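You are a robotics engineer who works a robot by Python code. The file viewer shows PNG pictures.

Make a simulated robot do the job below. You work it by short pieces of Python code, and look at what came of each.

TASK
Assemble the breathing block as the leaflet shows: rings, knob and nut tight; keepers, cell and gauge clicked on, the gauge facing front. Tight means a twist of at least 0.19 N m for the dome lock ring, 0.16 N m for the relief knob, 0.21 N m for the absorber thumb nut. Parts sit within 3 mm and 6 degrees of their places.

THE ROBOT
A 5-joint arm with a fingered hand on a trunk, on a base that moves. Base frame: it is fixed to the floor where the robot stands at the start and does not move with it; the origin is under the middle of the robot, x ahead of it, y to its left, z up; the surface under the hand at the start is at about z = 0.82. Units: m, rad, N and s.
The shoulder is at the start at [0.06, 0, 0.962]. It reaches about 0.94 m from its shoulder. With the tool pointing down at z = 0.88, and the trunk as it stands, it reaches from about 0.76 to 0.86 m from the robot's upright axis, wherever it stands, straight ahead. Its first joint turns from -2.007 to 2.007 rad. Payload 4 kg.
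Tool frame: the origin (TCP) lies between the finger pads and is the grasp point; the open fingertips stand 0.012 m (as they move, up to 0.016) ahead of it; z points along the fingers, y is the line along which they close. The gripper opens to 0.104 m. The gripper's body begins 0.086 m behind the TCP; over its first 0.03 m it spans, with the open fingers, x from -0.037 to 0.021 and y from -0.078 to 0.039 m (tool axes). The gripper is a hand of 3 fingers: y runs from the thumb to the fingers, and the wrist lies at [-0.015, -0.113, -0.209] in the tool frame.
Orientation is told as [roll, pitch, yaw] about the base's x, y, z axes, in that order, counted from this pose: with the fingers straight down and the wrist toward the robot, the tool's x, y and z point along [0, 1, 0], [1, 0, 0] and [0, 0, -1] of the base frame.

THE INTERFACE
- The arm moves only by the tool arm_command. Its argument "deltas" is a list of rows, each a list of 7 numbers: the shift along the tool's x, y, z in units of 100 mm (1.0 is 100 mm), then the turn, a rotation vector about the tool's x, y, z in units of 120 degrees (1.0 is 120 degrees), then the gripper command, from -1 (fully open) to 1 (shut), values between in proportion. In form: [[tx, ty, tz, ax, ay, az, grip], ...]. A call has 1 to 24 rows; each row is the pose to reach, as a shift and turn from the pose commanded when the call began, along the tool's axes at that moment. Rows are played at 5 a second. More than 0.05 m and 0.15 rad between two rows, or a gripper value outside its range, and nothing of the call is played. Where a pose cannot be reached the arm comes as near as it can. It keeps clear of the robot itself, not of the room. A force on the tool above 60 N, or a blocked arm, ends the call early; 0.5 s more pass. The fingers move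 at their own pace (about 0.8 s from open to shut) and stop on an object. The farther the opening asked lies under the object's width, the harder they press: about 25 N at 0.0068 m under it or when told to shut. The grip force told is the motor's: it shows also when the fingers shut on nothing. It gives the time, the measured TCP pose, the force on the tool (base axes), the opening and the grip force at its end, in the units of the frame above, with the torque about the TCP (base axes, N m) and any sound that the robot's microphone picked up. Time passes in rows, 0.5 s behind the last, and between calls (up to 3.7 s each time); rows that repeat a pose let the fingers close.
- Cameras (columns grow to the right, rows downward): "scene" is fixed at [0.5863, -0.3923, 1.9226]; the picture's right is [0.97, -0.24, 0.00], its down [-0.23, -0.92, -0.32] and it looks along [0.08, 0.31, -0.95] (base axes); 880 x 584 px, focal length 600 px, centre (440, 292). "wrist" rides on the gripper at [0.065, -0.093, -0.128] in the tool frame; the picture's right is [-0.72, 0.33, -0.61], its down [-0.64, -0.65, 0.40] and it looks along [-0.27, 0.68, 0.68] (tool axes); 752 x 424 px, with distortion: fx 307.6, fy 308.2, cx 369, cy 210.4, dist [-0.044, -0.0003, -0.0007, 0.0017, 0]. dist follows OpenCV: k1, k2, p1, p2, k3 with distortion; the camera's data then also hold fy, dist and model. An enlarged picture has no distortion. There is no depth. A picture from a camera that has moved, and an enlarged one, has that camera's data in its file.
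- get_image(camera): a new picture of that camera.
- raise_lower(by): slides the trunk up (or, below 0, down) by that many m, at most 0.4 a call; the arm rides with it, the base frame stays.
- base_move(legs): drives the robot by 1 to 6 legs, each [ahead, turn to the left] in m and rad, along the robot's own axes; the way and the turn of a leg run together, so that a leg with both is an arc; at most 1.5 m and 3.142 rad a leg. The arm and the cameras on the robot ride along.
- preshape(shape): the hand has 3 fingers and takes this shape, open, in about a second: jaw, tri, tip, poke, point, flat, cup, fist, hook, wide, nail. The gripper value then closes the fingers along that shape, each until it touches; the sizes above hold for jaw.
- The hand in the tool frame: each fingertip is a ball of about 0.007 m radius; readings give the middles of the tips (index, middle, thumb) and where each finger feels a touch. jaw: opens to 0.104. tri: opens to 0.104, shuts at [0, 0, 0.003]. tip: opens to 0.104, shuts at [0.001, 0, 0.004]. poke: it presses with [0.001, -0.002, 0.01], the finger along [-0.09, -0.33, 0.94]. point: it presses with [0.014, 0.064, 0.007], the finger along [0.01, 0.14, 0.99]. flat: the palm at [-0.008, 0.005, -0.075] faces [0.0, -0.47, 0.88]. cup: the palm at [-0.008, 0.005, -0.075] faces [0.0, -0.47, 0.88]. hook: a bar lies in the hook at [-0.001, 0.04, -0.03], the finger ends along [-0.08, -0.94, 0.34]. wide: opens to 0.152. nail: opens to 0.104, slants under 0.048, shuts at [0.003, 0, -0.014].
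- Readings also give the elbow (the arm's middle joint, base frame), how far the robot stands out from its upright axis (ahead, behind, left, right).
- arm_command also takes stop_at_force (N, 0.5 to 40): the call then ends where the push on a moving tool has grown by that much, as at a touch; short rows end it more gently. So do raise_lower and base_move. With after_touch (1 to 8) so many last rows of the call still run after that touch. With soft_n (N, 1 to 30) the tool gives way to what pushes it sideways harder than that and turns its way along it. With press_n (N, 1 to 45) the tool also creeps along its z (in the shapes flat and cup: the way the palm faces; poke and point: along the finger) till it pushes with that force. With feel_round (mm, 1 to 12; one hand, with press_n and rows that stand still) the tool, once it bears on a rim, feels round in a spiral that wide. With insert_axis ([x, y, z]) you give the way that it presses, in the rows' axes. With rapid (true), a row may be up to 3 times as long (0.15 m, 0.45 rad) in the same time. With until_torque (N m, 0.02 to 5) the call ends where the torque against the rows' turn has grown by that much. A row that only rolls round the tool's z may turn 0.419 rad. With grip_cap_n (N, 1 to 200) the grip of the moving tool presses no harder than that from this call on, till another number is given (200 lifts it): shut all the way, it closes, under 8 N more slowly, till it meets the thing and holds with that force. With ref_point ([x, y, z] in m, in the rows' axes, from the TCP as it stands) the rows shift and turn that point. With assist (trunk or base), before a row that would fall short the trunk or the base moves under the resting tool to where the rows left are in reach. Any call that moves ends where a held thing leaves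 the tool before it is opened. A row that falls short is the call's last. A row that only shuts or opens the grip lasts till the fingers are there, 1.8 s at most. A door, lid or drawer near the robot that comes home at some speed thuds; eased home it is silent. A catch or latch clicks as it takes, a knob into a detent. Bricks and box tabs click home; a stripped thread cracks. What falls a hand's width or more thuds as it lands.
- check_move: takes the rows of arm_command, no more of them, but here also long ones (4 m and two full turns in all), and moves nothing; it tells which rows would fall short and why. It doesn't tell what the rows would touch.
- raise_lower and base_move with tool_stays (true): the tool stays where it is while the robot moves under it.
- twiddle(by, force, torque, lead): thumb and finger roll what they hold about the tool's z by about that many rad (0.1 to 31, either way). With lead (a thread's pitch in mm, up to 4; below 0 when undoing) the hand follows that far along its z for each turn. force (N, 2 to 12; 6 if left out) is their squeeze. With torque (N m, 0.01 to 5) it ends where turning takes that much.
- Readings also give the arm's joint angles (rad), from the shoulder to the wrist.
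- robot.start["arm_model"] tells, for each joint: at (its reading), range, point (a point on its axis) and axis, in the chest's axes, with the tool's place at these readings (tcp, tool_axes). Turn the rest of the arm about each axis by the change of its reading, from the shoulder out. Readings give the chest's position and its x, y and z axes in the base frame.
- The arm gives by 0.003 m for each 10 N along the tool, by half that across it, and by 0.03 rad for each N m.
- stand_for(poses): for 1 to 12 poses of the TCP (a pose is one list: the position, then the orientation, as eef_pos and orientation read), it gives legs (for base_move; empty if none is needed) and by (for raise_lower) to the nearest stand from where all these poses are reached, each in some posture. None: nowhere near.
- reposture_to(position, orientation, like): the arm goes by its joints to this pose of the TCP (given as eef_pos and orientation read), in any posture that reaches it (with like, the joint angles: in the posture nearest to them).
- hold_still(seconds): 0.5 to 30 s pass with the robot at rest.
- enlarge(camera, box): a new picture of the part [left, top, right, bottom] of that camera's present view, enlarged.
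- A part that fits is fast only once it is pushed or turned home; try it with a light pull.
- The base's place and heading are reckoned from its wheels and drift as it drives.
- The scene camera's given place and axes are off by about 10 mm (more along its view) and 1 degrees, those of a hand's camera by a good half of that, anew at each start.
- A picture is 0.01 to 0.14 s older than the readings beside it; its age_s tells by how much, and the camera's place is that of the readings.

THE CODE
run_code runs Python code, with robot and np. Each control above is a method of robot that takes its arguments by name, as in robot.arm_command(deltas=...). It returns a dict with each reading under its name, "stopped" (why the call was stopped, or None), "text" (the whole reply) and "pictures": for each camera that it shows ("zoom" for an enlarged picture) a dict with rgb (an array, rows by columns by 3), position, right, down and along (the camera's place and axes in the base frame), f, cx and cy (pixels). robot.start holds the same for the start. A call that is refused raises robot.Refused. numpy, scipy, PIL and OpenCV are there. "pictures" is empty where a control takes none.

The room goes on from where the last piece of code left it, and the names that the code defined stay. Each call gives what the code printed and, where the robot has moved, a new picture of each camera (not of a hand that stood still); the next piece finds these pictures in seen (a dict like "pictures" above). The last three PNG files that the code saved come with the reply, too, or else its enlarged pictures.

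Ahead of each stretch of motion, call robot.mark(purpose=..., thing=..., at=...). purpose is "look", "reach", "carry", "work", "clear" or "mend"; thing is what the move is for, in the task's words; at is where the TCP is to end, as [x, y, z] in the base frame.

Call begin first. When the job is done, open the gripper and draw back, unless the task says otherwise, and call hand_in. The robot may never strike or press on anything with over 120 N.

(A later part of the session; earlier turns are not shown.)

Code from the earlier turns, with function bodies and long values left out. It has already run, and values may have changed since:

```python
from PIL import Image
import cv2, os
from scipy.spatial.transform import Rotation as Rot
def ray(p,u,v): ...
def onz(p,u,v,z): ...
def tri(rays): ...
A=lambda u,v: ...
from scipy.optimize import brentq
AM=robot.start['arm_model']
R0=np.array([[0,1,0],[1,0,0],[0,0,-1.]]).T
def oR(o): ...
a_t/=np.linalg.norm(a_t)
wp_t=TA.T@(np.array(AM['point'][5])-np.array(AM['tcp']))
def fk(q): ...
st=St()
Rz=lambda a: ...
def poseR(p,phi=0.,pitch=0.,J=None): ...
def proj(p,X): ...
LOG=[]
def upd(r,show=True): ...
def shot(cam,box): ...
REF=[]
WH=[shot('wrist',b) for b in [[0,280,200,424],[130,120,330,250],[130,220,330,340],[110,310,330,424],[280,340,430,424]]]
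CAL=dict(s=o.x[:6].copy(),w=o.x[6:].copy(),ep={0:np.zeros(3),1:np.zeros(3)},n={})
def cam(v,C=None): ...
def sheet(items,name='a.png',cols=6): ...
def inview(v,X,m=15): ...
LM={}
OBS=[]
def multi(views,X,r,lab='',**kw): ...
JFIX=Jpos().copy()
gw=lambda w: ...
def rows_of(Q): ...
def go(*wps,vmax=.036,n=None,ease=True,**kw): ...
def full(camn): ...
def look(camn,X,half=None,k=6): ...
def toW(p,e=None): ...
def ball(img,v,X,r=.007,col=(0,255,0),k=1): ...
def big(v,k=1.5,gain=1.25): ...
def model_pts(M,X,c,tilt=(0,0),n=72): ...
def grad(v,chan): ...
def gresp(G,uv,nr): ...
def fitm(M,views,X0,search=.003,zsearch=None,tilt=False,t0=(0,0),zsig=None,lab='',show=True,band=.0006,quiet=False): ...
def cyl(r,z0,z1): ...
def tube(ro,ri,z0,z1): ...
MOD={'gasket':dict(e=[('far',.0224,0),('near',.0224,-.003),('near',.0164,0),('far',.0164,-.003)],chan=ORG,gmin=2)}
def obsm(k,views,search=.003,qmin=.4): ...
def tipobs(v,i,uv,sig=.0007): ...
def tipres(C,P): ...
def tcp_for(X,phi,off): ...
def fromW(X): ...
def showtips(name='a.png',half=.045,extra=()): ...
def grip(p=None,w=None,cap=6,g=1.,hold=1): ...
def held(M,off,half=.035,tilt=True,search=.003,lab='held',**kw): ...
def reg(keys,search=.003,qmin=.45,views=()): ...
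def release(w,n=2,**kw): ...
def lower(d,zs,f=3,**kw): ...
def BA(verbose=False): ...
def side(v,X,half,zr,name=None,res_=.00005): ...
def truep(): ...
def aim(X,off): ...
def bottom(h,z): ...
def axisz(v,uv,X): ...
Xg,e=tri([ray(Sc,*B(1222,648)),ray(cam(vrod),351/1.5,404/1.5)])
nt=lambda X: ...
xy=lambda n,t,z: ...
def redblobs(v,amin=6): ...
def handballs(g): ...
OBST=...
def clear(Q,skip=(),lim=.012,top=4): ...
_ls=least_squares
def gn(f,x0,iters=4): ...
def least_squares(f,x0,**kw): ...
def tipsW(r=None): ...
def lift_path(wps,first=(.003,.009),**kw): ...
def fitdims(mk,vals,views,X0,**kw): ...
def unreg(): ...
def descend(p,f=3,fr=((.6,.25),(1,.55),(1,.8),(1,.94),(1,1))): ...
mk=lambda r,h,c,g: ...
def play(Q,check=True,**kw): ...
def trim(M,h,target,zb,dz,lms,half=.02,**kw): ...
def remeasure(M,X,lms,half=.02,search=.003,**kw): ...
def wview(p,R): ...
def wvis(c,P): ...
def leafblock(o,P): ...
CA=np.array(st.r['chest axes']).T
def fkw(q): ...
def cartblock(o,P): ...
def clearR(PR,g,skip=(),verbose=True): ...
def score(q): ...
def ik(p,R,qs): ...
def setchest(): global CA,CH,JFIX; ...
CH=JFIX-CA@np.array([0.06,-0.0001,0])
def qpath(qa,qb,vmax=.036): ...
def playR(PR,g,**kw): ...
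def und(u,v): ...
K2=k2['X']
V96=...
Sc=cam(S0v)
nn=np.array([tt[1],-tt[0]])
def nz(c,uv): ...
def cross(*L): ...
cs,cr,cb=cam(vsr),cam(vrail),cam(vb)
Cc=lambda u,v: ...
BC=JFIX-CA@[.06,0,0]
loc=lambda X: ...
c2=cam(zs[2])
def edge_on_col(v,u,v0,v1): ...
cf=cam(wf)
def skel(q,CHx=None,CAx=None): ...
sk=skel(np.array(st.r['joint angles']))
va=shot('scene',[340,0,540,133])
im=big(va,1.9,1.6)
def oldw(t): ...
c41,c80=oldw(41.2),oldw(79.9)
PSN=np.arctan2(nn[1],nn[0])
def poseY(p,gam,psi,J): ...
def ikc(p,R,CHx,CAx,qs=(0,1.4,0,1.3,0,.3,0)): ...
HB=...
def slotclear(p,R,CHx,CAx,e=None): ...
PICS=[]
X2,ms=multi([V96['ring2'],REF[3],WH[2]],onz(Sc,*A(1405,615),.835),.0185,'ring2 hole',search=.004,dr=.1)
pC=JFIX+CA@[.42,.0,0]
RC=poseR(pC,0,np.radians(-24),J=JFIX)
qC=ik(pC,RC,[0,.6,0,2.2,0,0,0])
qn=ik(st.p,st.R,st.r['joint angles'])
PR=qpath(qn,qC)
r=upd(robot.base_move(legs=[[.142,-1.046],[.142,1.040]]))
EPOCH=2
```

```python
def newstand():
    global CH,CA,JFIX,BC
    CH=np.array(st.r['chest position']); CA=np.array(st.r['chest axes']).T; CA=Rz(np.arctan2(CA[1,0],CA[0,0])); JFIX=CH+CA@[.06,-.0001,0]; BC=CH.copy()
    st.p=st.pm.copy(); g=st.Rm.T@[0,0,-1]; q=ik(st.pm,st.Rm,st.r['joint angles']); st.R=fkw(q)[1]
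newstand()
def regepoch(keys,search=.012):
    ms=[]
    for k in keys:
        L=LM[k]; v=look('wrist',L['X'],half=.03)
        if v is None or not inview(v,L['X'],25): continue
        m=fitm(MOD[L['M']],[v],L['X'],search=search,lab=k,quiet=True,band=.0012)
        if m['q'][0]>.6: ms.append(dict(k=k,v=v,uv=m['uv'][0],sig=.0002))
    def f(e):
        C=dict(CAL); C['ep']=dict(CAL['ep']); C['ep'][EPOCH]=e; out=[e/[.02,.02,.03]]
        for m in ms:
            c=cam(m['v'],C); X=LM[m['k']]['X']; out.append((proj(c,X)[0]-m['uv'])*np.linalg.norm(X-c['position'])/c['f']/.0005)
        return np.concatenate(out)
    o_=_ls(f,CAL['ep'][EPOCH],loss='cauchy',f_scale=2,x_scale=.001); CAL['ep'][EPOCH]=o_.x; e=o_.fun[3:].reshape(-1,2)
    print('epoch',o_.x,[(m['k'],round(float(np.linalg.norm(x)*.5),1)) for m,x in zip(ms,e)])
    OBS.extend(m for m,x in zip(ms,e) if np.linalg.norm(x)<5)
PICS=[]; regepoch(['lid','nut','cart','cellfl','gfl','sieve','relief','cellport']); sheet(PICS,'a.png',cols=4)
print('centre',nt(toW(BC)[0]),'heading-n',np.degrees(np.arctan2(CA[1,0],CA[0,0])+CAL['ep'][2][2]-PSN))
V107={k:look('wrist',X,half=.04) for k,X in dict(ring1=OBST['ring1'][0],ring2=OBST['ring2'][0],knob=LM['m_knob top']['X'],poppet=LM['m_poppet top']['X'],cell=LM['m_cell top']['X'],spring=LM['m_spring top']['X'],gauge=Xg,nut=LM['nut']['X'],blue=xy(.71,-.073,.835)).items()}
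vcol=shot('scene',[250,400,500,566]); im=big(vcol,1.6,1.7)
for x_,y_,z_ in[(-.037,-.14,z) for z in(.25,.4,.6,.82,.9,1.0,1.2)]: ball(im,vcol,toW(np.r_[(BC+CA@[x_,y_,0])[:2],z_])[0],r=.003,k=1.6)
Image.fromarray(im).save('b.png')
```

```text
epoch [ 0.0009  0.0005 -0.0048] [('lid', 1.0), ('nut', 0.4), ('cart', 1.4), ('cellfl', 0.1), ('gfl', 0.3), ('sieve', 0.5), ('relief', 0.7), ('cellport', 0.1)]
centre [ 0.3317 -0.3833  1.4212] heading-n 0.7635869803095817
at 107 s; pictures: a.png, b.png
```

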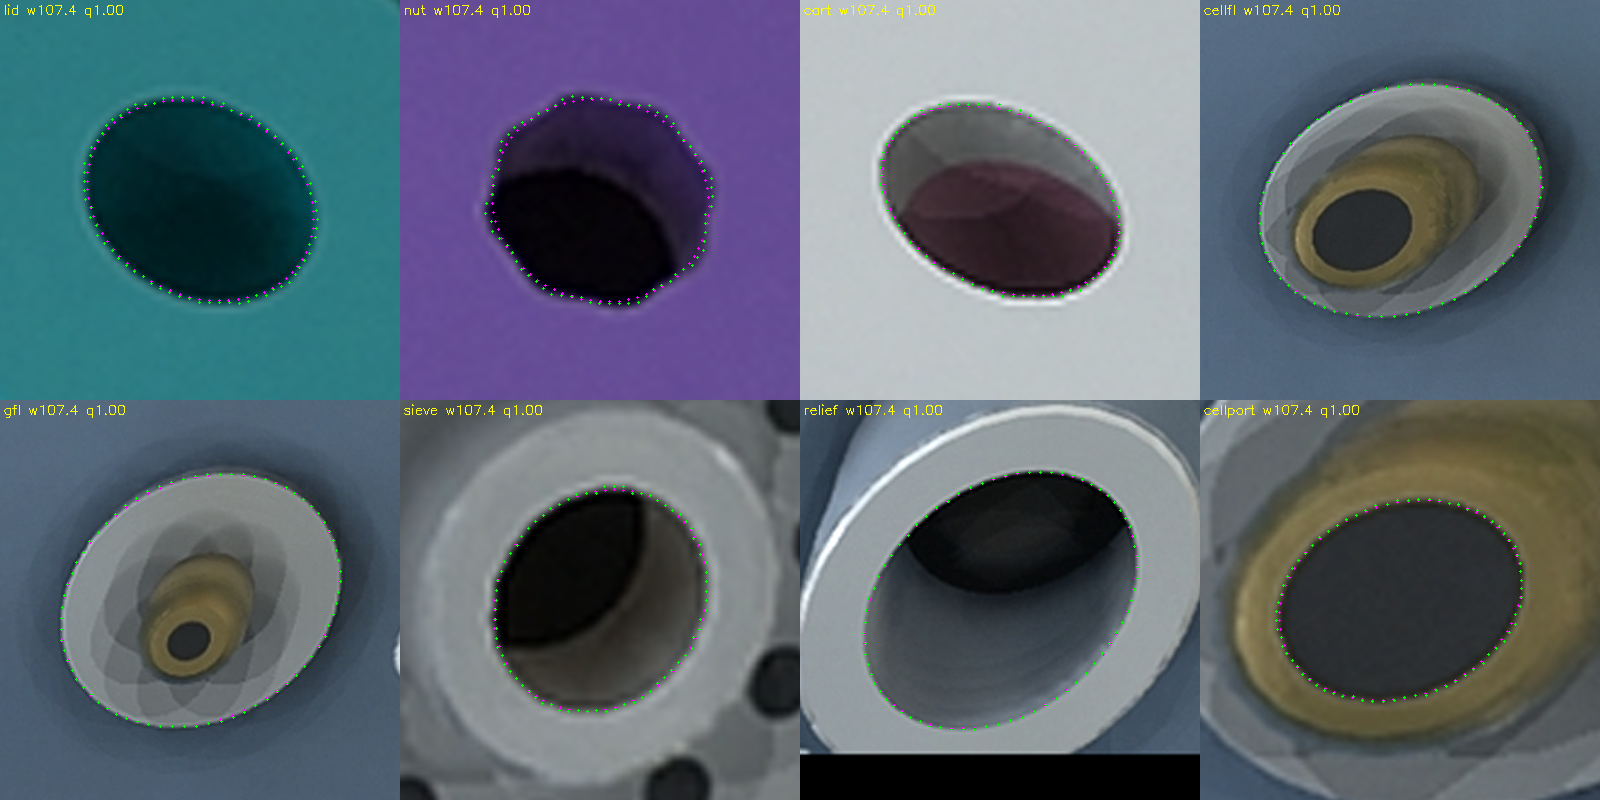

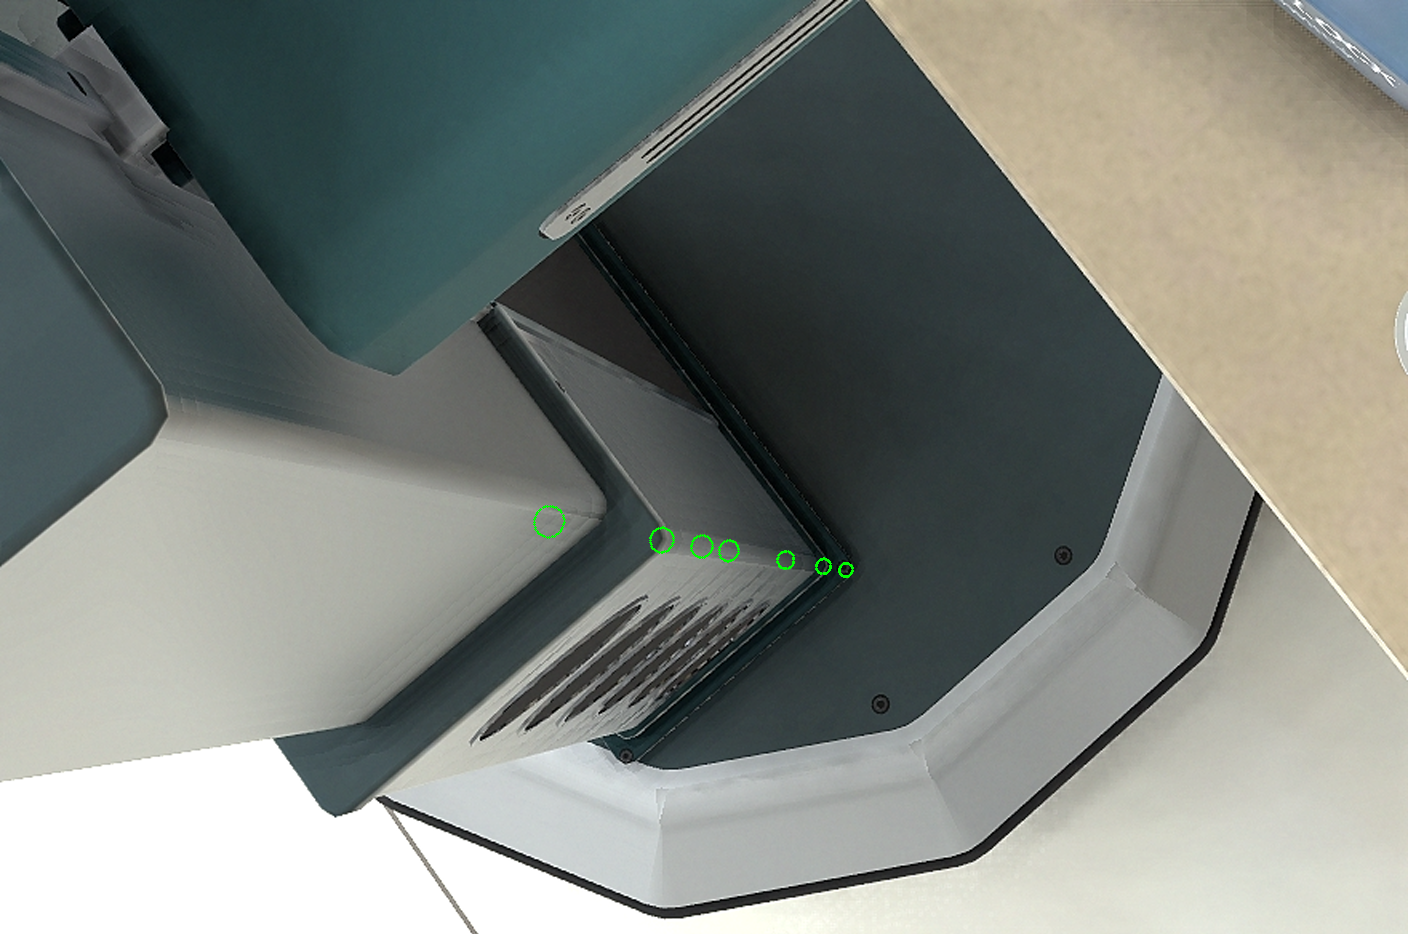

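```python
r=upd(robot.base_move(legs=[[.106,-.012]])); print(r['text'])
EPOCH=3; CAL['ep'][3]=CAL['ep'][2].copy(); newstand()
PICS=[]; regepoch(['lid','nut','cart','cellfl','gfl','sieve','cellport'],search=.008)
print('centre',nt(toW(BC)[0]),'heading-n',np.degrees(np.arctan2(CA[1,0],CA[0,0])+CAL['ep'][3][2]-PSN))
```

```text
t 109.0 p [0.9937, 0.0207, 1.2288] o [0.0, 0.42, 0.384] F [-1.0, 0.0, -0.5] T [-0.03, 0.05, 0.01] gap 0.0213 gf 0.1 stop None {}
t: 109.0
eef_pos: [0.9937, 0.0207, 1.2288]
orientation: [0.0, 0.42, 0.384]
force: [-1.0, 0.0, -0.5]
torque: [-0.03, 0.05, 0.01]
finger_gap: 0.0213
gripper_force: 0.1
shape: tip
fingertips: [[-0.0001, 0.017, 0.0036], [-0.0093, -0.005, -0.0476], [-0.0013, -0.0173, 0.0023]]
joint angles: [0.038, 0.363, 0.0, 2.126, 0.0, 0.428, 0.002]
elbow: [0.7573, -0.0923, 1.7233]
trunk travel left (down, up): [-0.934, 0.056]
robot x, y, heading: [0.5543, -0.1777, 0.416]
stands out: [0.554, 0.286, 0.326, 0.326]
chest position: [0.5575, -0.1747, 1.4211]
chest axes: [[0.9121, 0.4101, -0.0011], [-0.4101, 0.9121, 0.0], [0.001, 0.0004, 1.0]]
epoch [ 0.0005 -0.0019 -0.0052] [('lid', 0.3), ('nut', 0.3), ('cart', 0.5), ('cellfl', 0.1), ('gfl', 0.1), ('sieve', 0.4), ('cellport', 0.2)]
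centre [ 0.439  -0.3853  1.4211] heading-n 0.15654946520395344
at 109 s; pictures: scene, wrist, 639_zoom.png, 641_zoom.png, 643_zoom.png
```

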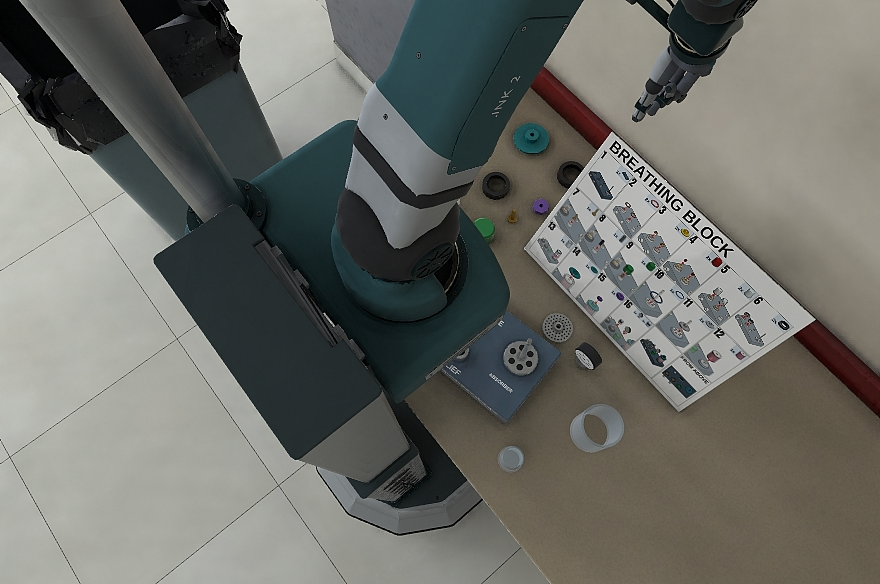

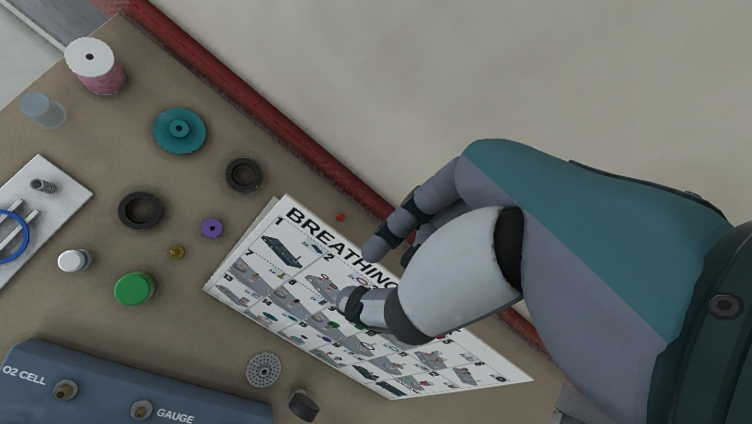

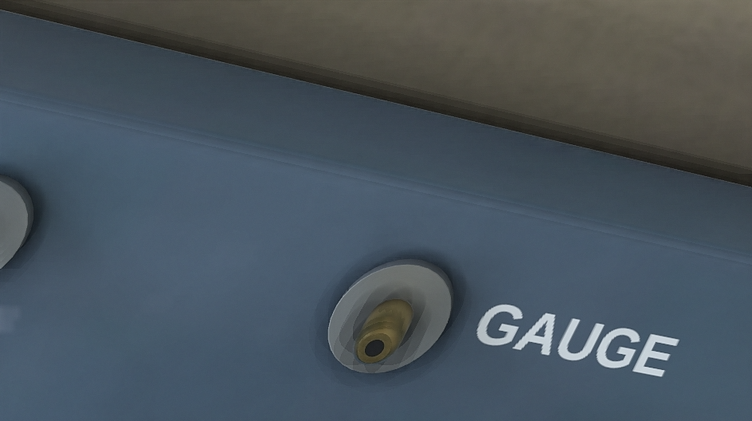

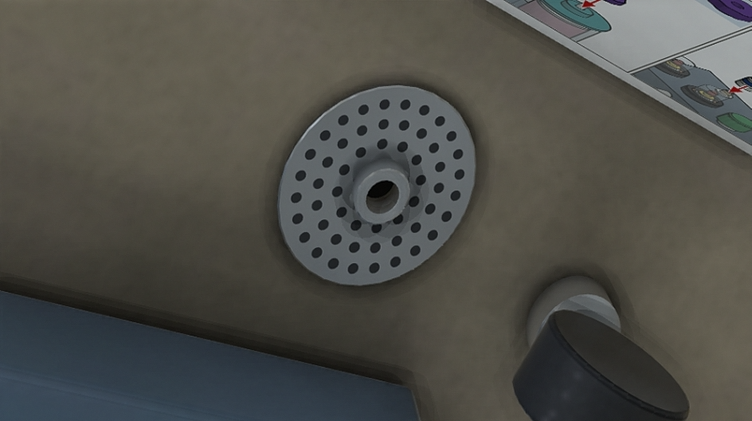

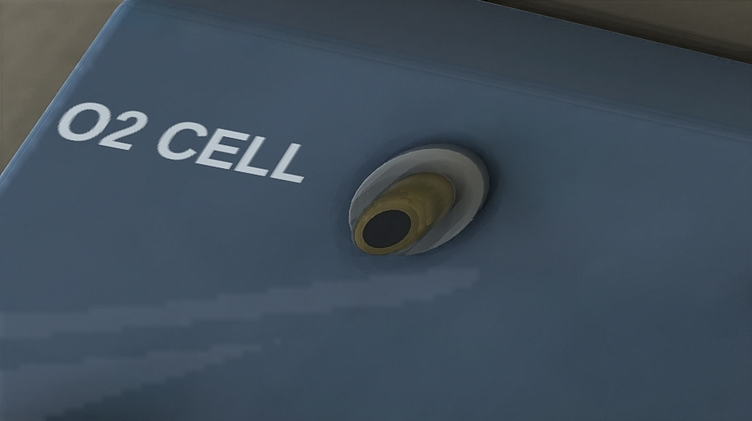

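```python
PICS=[]; reg(['lid','nut','sieve','cellfl'])
v=look('wrist',K2); k2=fitm(MOD['keeper'],[v],K2,search=.005,lab='k2'); print(nt(k2['X']),nt(K2)); K2=(k2['X']+K2)/2
wf=full('wrist'); cf=cam(wf); vtl=look('wrist',xy(.958,-.329,1.084),k=6); Image.fromarray(big(vtl)).save('a.png')
print('TL',nt(tri([ray(cf,*und(285.5,194)),ray(cs,890/1.6,884/1.6)])[0]),'wall',cross(nz(cf,und(300,100.5)),nz(c2,(100,58))))
PSO=PSN-CAL['ep'][EPOCH][2]; GAM=np.radians(24); VOFF=np.array([0,-.0005,.0035])
def slotpose(n,t,z,gam=None):
    p=fromW(xy(n,t,z)); R=poseY(p,GAM if gam is None else gam,PSO,JFIX); p=p-R@VOFF; return p,poseY(p,GAM if gam is None else gam,PSO,JFIX)
def ntpath(K,vmax=.03):
    K=np.array(K,float)
    for _ in range(3):
        if len(K)<3: break
        N=[K[0]]
        for i in range(1,len(K)-1):
            for j in(i-1,i+1): L=np.linalg.norm(K[j,:3]-K[i,:3]); N.append(K[i]+(K[j]-K[i])*min(.25,.02/max(L,1e-9)))
        K=np.array(N+[K[-1]])
    s=np.r_[0,np.cumsum(np.linalg.norm(np.diff(K[:,:3],axis=0),axis=1)/vmax+1e-6)]; n=int(np.ceil(s[-1]+2)); w=np.minimum(1,np.minimum(np.arange(1,n+1)/2.,np.arange(n,0,-1)/2.8))
    return np.array([np.interp(np.cumsum(w)/w.sum()*s[-1],s,K[:,k]) for k in range(K.shape[1])]).T
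def minclear(PR):
    out={}
    for p,R in PR:
        for k,v in slotclear(p,R,CH,CA,CAL['ep'][EPOCH])[0].items():
            if v[0]<out.get(k,(9,))[0]: out[k]=v
    print(out)
n0,t0,z0=nt(toW(st.p+st.R@VOFF)[0]); kn,kt,_=nt(K2); print(n0,t0,z0,kn,kt)
P=ntpath([(n0,t0,z0),(kn-.006,kt-.028,1.19),(kn-.002,kt-.028,.90)],vmax=.025)
PR=[slotpose(*x) for x in P]; print(len(PR),np.degrees(np.linalg.norm(Rot.from_matrix(PR[0][1]@st.R.T).as_rotvec()))); minclear(PR); minclear([slotpose(kn,t,.834) for t in np.arange(kt-.028,-.2,.03)])
```

```text
reg [ 0.5  0.7 -0.2 -1.3  1.1  0.8] [('lid', np.float64(0.15)), ('nut', np.float64(0.11)), ('sieve', np.float64(0.1)), ('cellfl', np.float64(0.06))]
  true-cmd mm [ 0.5  0.7 -0.2]
k2 [1.1357 0.0078 0.832 ] tilt deg [0. 0.] q [0.82]
[ 1.0426 -0.4503  0.832 ] [ 1.0423 -0.451   0.832 ]
TL [ 0.9564 -0.3287  1.0837] wall [1.1724 0.8263]
0.9151188785469128 -0.3846286729053773 1.2258080695916125 1.0424546563894772 -0.45061100547487876
20 2.4480944160862874
{'leaflet': (0.02, 'cam'), 'wedge': (0.058, 'ttip'), 'wall': (0.008, 'back'), 'rail': (0.061, 'i2'), 'ring2': (0.19, 'ttip'), 'lid': (0.292, 'cam')}
{'leaflet': (0.015, 'forearm'), 'wedge': (0.041, 'ttip'), 'wall': (0.006, 'back'), 'rail': (0.008, 'i3'), 'ring2': (0.005, 'ttip'), 'lid': (0.031, 'ttip')}
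at 109 s; pictures: a.png
```

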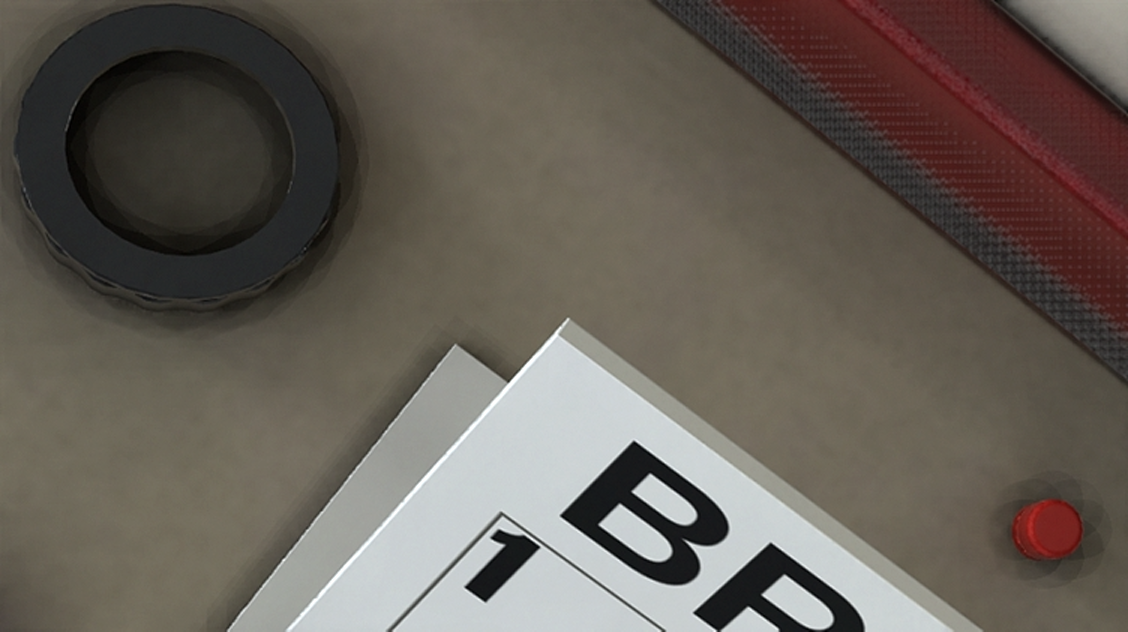

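```python
ct=cam(vtl); print('wall',cross(nz(ct,(1060/1.5,55/1.5)),nz(c2,(100,58))),'top back',nt(onz(ct,569/1.5,319/1.5,1.082)),'rail front',cross(nz(ct,(1000/1.5,125/1.5)),nz(cs,(500/1.6,612/1.6))))
k=[i for i,x in enumerate(P) if x[2]<1.14][0]
r=playR(PR[:k],np.linspace(st.g,gw(.001),k))
r=playR(PR[k:],st.g,stop_at_force=5)
print(r['joint angles'],r['elbow'],r['chest position'])
vsl=look('scene',toW(st.pm)[0]+[0,0,.22],k=4); Image.fromarray(big(vsl,1.5,1.4)).save('a.png')
```

```text
wall [1.1199 0.8502] top back [ 0.9581 -0.3292  1.082 ] rail front [1.0947 0.8609]
t 111.0 p [1.1399, -0.0148, 1.1637] o [-0.052, 0.419, 0.42] F [-0.5, 0.0, 0.5] T [0.0, 0.0, -0.02] gap 0.0 gf 6.9 stop None {"joints allow a turn about the tool's z of": [0.0, 0.0]}
t 121.8 p [1.1454, -0.0141, 0.9023] o [-0.052, 0.421, 0.42] F [-0.1, -0.3, -0.8] T [-0.01, 0.0, 0.02] gap 0.0 gf 7.0 stop None {"joints allow a turn about the tool's z of": [0.0, 0.0]}
[0.187, 1.408, 0.0, 1.262, 0.0, 0.241, -0.211] [0.941, -0.0731, 1.4361] [0.5554, -0.1751, 1.4209]
at 122 s; pictures: scene, wrist, a.png
```

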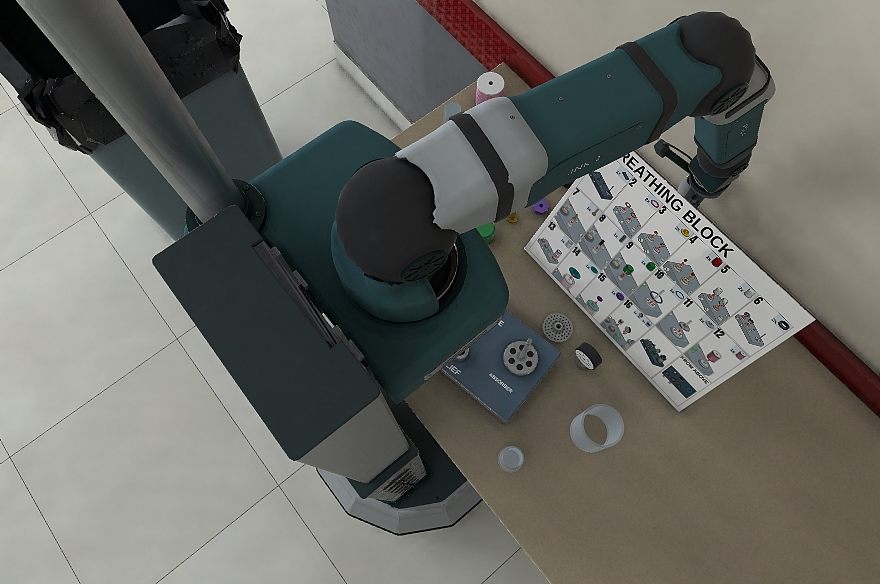

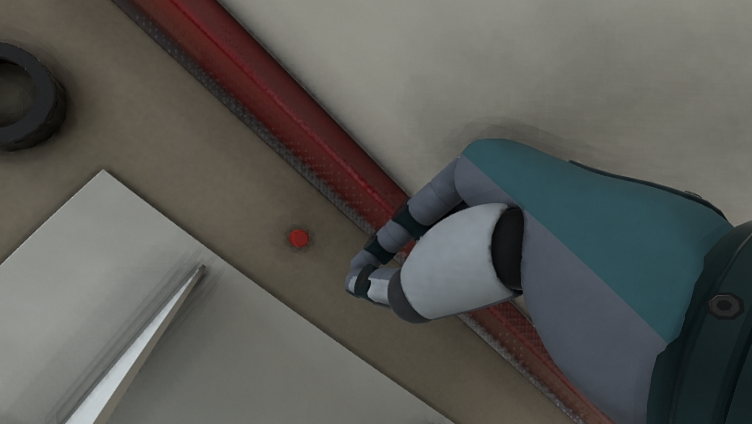

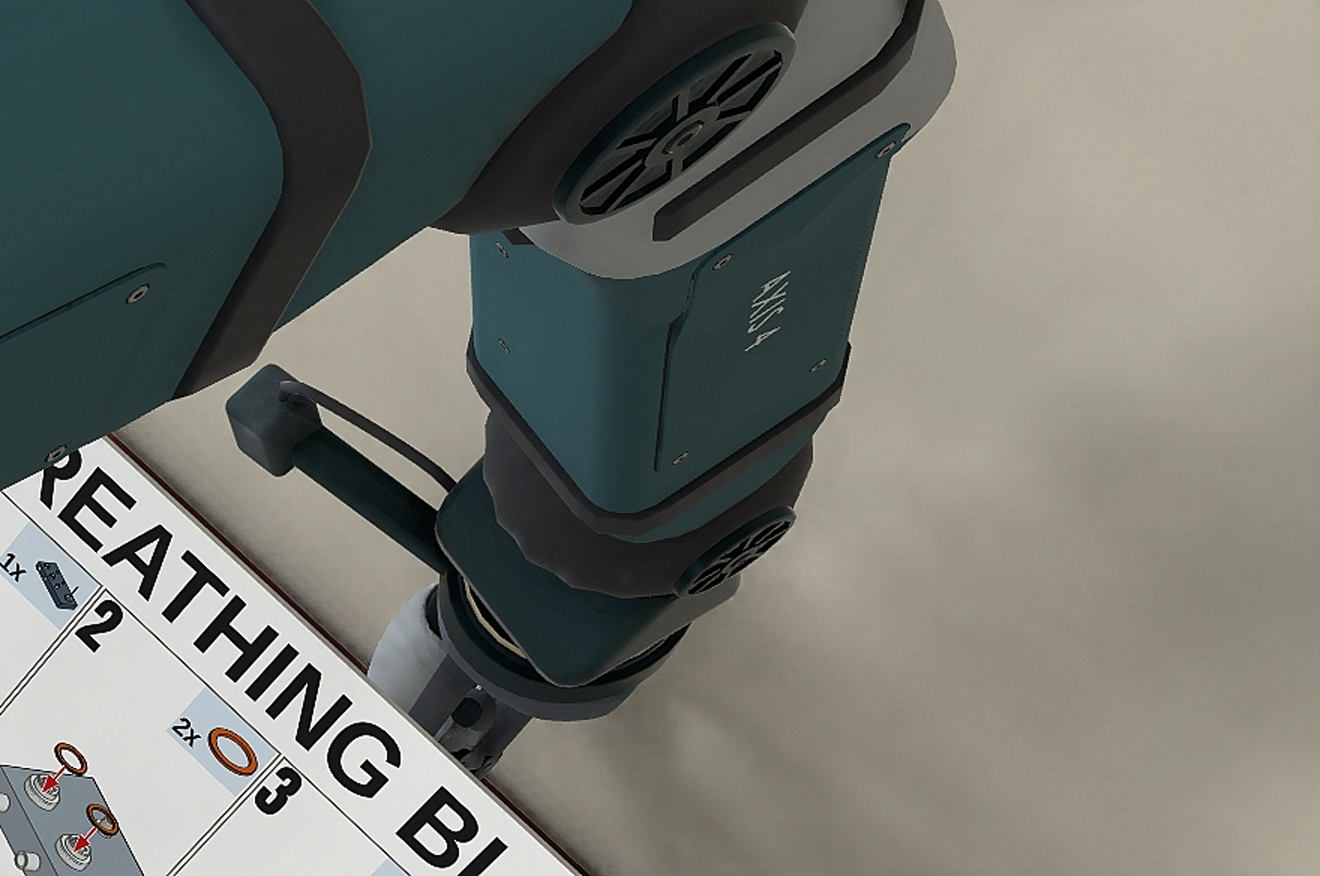

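```python
LM['k2']=dict(X=K2.copy(),M='keeper',r=.008)
MOD['ringhole']=dict(e=[('all',.0202,0)],gmin=1.); LM['ring2']=dict(X=X2.copy(),M='ringhole',r=.02)
PICS=[]; reg(['k2']); OBS[:]=[m for m in OBS if m['k']!='k2']; sheet(PICS,'a.png')
VB=nt(truep()-st.p); print('bias nt',VB, 'V now',nt(toW(truep()+st.R@VOFF)[0]))
P=[(kn-VB[0]*.7-.0005,kt-.026,z) for z in(.888,.87,.855,.845,.84,.837,.835,.833,.8315,.830)]
r=playR([slotpose(*x) for x in P],st.g,stop_at_force=2); print(r.get('touch'),r['fingertips'])
PICS=[]; reg(['k2']); OBS[:]=[m for m in OBS if m['k']!='k2']; print('V now',nt(toW(truep()+st.R@VOFF)[0]),nt(K2))
v=look('wrist',K2+[0.004,-.01,0],half=.03); im=big(v); [ball(im,v,X,k=1.5) for X in tipsW()[[0,2]]]; Image.fromarray(im).save('a.png')
```

```text
reg [-2.7  1.3 -0.1  0.2  0.2  0.1] [('k2', np.float64(0.03))]
  true-cmd mm [-3.7  1.  -0.8]
bias nt [-0.0029  0.0024 -0.0008] V now [ 1.0375 -0.4762  0.8992]
t 123.8 p [1.1461, -0.0118, 0.8763] o [-0.052, 0.418, 0.42] F [-0.5, -0.7, 0.8] T [0.07, -0.11, -0.02] gap 0.0 gf 7.0 stop stopped in row 3: the force on the tool changed by as much as was asked; the commanded pose now lies on the row's line, as far along as the tool got {'touch': [None, [-0.0089, 0.0381, -0.0777], None], "joints allow a turn about the tool's z of": [0.0, 0.0], 'stopped in row 3': "the force on the tool changed by as much as was asked; the commanded pose now lies on the row's line, as far along as the tool got"}
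[None, [-0.0089, 0.0381, -0.0777], None] [[0.0017, 0.0045, 0.0038], [-0.0094, -0.0016, -0.0592], [0.0006, -0.0064, 0.0019]]
reg [-0.2  0.1 -0.   0.   0.   0. ] [('k2', np.float64(0.0))]
  true-cmd mm [-0.2  0.1 -0. ]
V now [ 1.0409 -0.4765  0.8733] [ 1.0425 -0.4506  0.832 ]
at 124 s; pictures: scene, wrist, a.png
```

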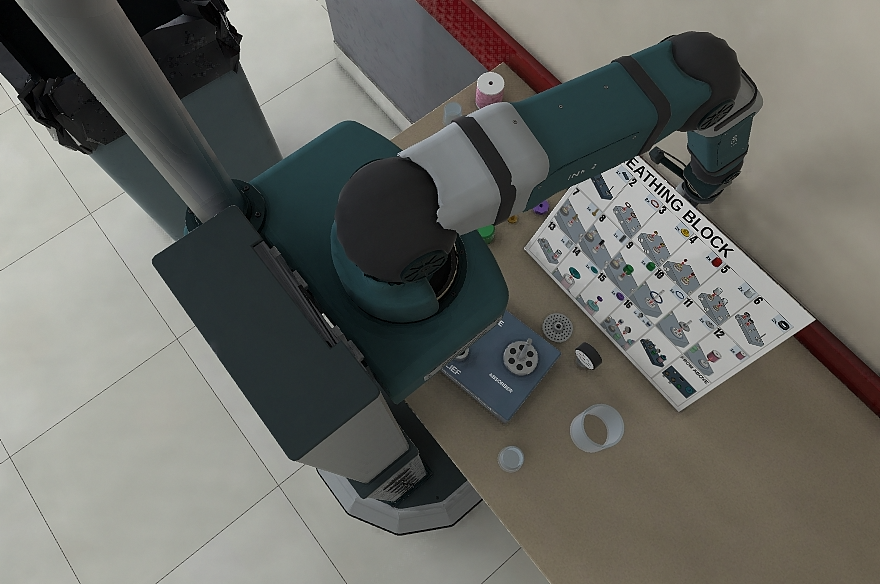

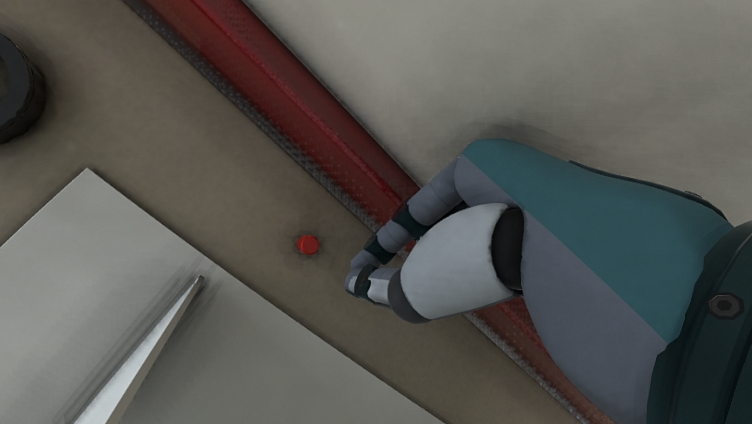

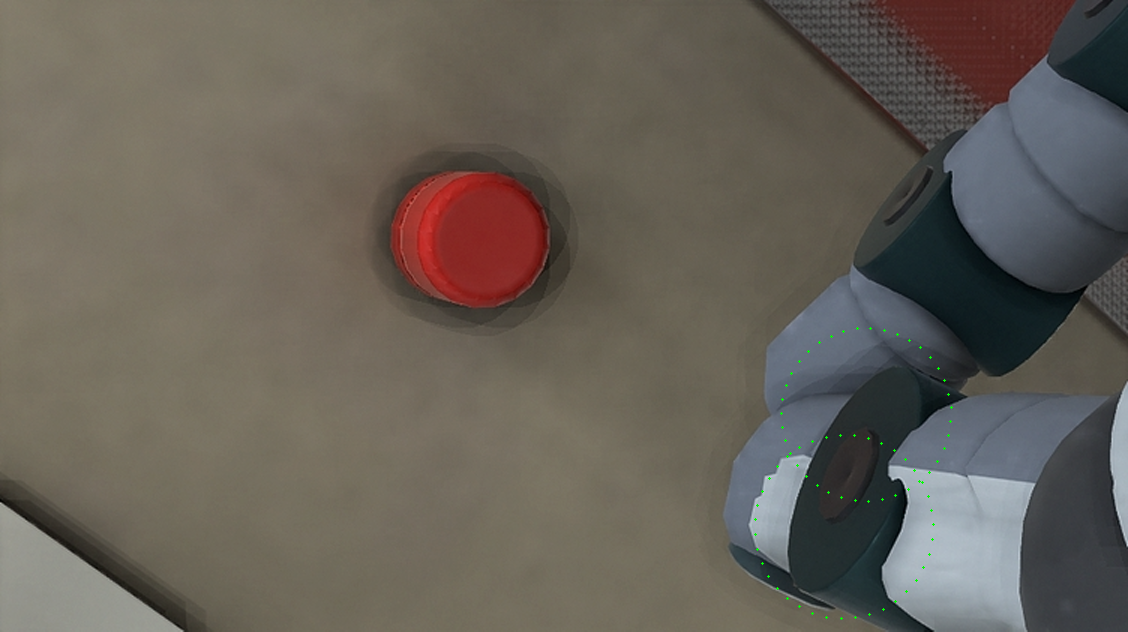

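```python
st.R=fkw(ik(st.p,st.Rm,st.r['joint angles']))[1]
GAM=np.radians(22.3); VN=1.0388
P=[(VN,kt-.026,z) for z in(.873,.862,.851,.843,.839,.8365,.8345,.833,.8315,.830)]
r=playR([slotpose(*x) for x in P],st.g,stop_at_force=2); print(r.get('touch'),r['fingertips'])
PICS=[]; reg(['k2']); OBS[:]=[m for m in OBS if m['k']!='k2']; print('V now',nt(toW(truep()+st.Rm@VOFF)[0]),nt(K2))
v=look('wrist',K2+[0.004,-.01,0],half=.03); im=big(v); [ball(im,v,X,k=1.5) for X in tipsW()[[0,2]]]; Image.fromarray(im).save('a.png')
vsl=look('scene',toW(st.pm)[0]+[0,0,.25],k=5); Image.fromarray(big(vsl,1.3,1.4)).save('b.png')
```

```text
t 126.8 p [1.1449, -0.0118, 0.836] o [-0.057, 0.389, 0.419] F [-1.0, -0.5, -0.4] T [0.02, -0.03, -0.01] gap 0.0 gf 7.0 stop stopped in row 10: the force on the tool changed by as much as was asked; the commanded pose now lies on the row's line, as far along as the tool got {'touch': [None, [-0.0093, 0.0346, -0.0466], None], "joints allow a turn about the tool's z of": [0.0, 0.0], 'stopped in row 10': "the force on the tool changed by as much as was asked; the commanded pose now lies on the row's line, as far along as the tool got"}
[None, [-0.0093, 0.0346, -0.0466], None] [[0.0017, 0.0045, 0.0038], [-0.0096, -0.0026, -0.0591], [0.0006, -0.0064, 0.0019]]
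reg [-1.   1.6 -0.2 -0.  -0.   0. ] [('k2', np.float64(0.03))]
  true-cmd mm [-1.   1.6 -0.2]
V now [ 1.0398 -0.4743  0.8328] [ 1.0425 -0.4506  0.832 ]
at 127 s; pictures: scene, wrist, a.png, b.png
```

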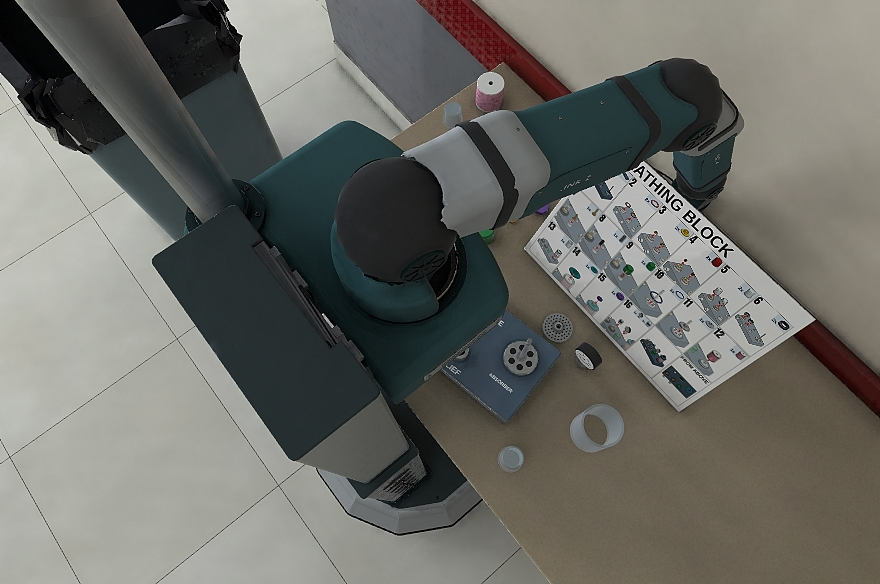

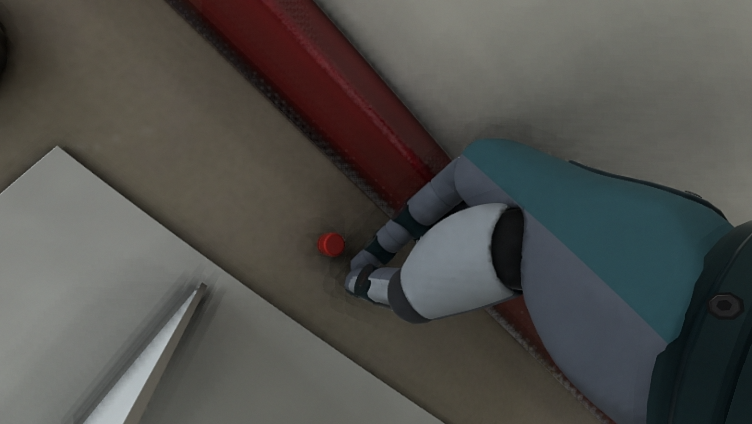

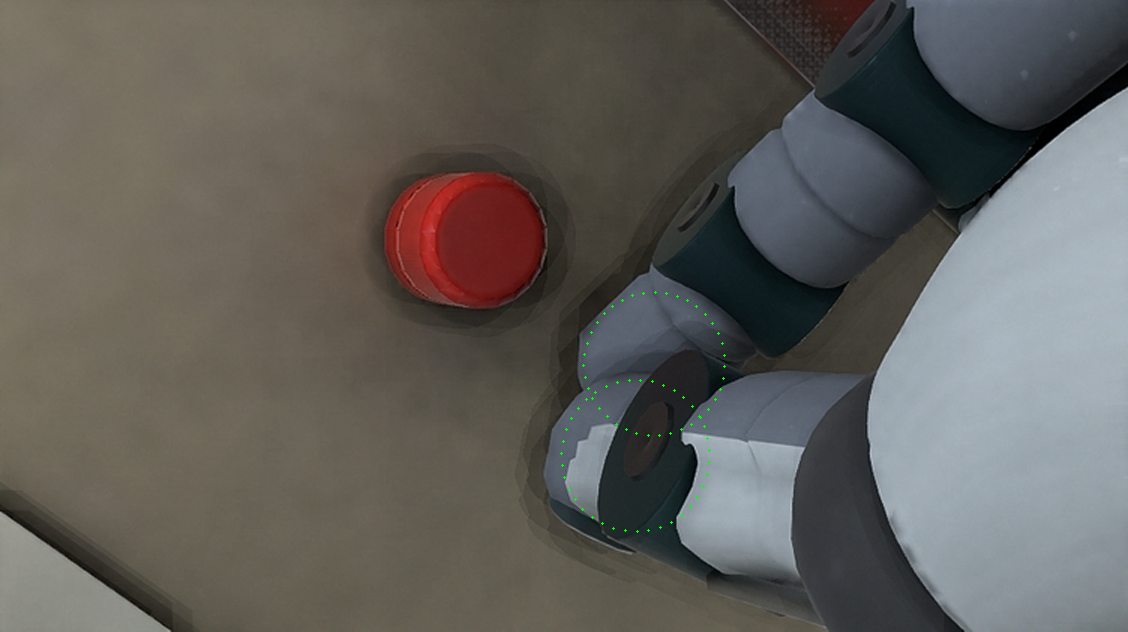

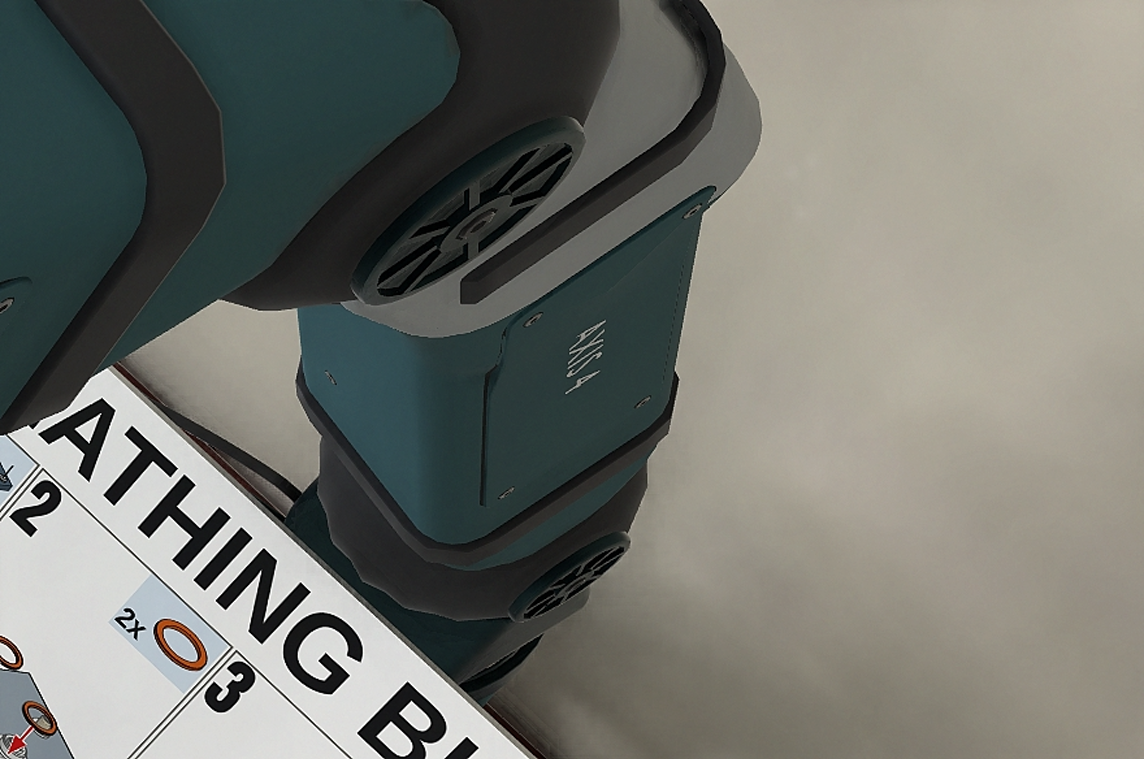

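```python
st.R=fkw(ik(st.p,st.Rm,st.r['joint angles']))[1]
GAM=np.radians(21); VB=nt(toW(truep())[0])-nt(toW(st.p)[0]); VB=np.array([VB[0]*.6,0,0]); VN=1.0385-VB[0]; VZ=.8337
robot.mark(purpose='work',thing='second red keeper: slide it out from behind the leaflet',at=list(xy(1.04,-.215,.837)))
P=[(VN,kt-.024,VZ+.0005),(VN,kt-.021,VZ),(VN,kt-.017,VZ),(VN,kt-.013,VZ),(VN,kt-.009,VZ),(VN,kt-.004,VZ),(VN,kt+.001,VZ),(VN,kt+.006,VZ)]
r=playR([slotpose(*x) for x in P],gw(.0025),stop_at_force=2.5); print(r.get('touch'),r['fingertips'])
def seek(X0,search=.005,name='a.png'):
    global PICS; PICS=[]
    v=look('wrist',X0,half=.022); m=fitm(MOD['keeper'],[v],np.r_[X0[:2],.832],search=search,tilt=True,lab='k2',quiet=True)
    V=nt(toW(st.pm+st.Rm@VOFF)[0]); print('V',V,'keeper',nt(m['X']),'rel mm',np.round((nt(m['X'])-V)*1e3,1),'tilt',np.round(np.degrees(m['t']),1),'q',m['q'])
    Image.fromarray(np.hstack([cv2.resize(big(v,1),(714,400)),PICS[0][1]])).save(name); return m
m=seek(xy(1.04,kt+.017,.832))
```

```text
t 127.9 p [1.1406, -0.0106, 0.8378] o [-0.06, 0.363, 0.417] F [-7.0, -3.7, 3.1] T [0.17, -0.37, -0.08] gap 0.0044 gf 0.1 stop stopped in row 3: the force on the tool changed by as much as was asked; the commanded pose now lies on the row's line, as far along as the tool got {'touch': [None, [-0.0105, 0.0406, -0.0458], None], "joints allow a turn about the tool's z of": [0.0, 0.0], 'stopped in row 3': "the force on the tool changed by as much as was asked; the commanded pose now lies on the row's line, as far along as the tool got"}
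[None, [-0.0105, 0.0406, -0.0458], None] [[0.0002, 0.0077, 0.004], [-0.0097, -0.005, -0.047], [0.0001, -0.0085, 0.0021]]
V [ 1.0367 -0.4734  0.8347] keeper [ 1.038  -0.4377  0.832 ] rel mm [ 1.3 35.7 -2.7] tilt [ 5.6 -8.8] q [np.float64(0.06474820143884892)]
at 128 s; pictures: scene, wrist, a.png
```

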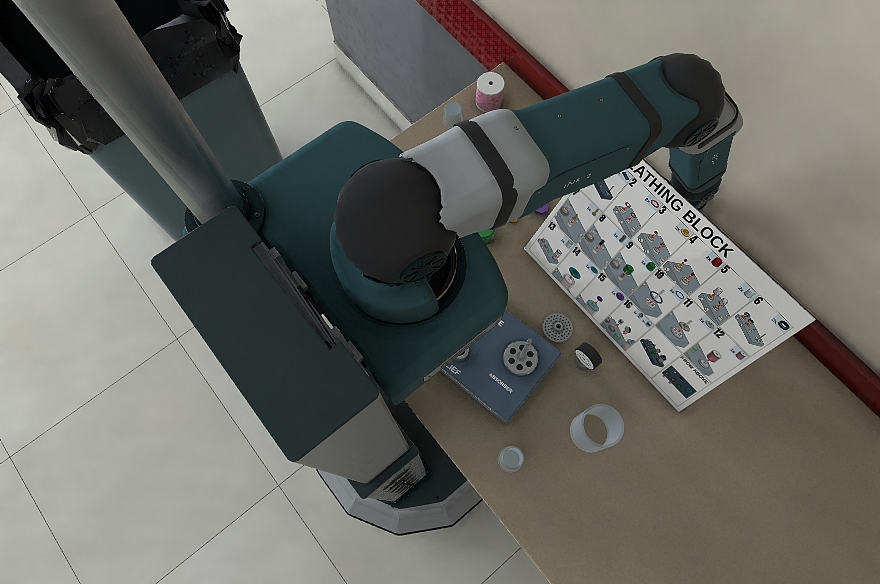

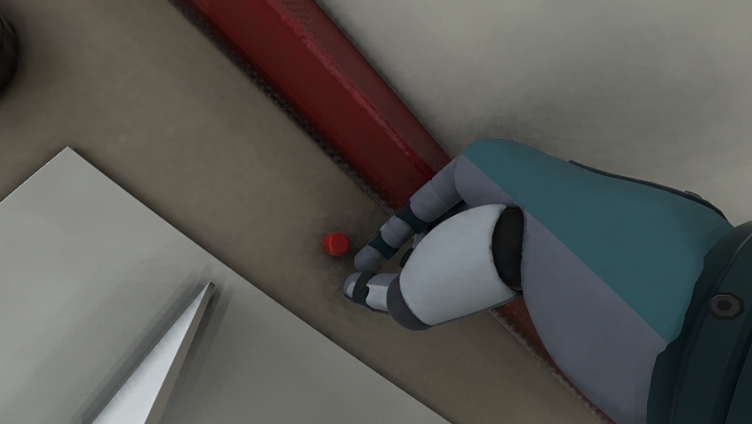

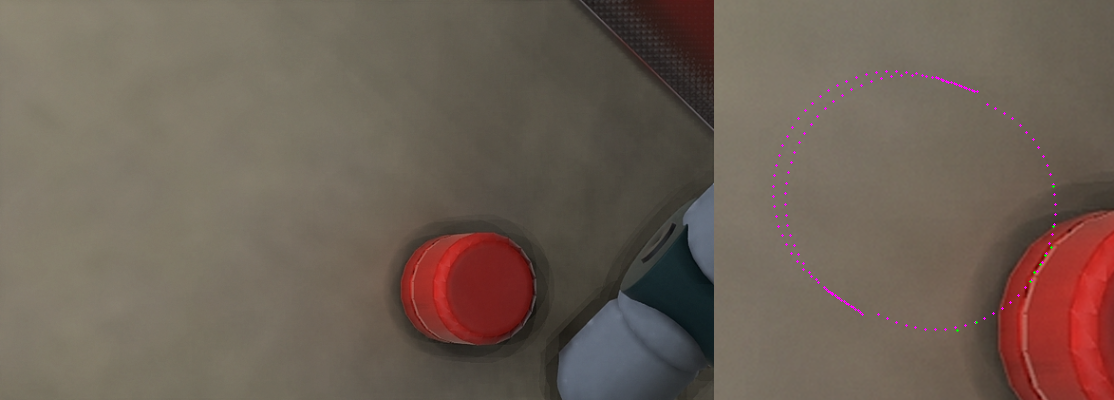

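```python
robot.mark(purpose='mend',thing='middle finger against the wall rail',at=list(st.pm+np.r_[-.002*nn,.001]))
st.R=fkw(ik(st.p,st.Rm,st.r['joint angles']))[1]
P=[(1.035,kt-.0225,VZ+.001)]*4
r=playR([slotpose(*x) for x in P],1.,grip_cap_n=3); print(r.get('touch'),r['fingertips'],r.get('mean force'))
m=seek(K2)
```

```text
t 129.1 p [1.1423, -0.0106, 0.8373] o [-0.063, 0.371, 0.424] F [1.3, 0.6, -0.3] T [-0.02, 0.0, 0.02] gap 0.0002 gf 3.1 stop None {'mean force': [-1.49, -0.72, 0.97], "joints allow a turn about the tool's z of": [0.0, 0.0]}
None [[0.0012, 0.0044, 0.0036], [-0.0092, -0.0041, -0.0521], [0.0, -0.0072, 0.0025]] [-1.49, -0.72, 0.97]
V [ 1.0382 -0.4741  0.8342] keeper [ 1.042  -0.4522  0.832 ] rel mm [ 3.8 21.8 -2.2] tilt [1.  1.7] q [np.float64(0.8085106382978723)]
at 129 s; pictures: scene, wrist, a.png
```

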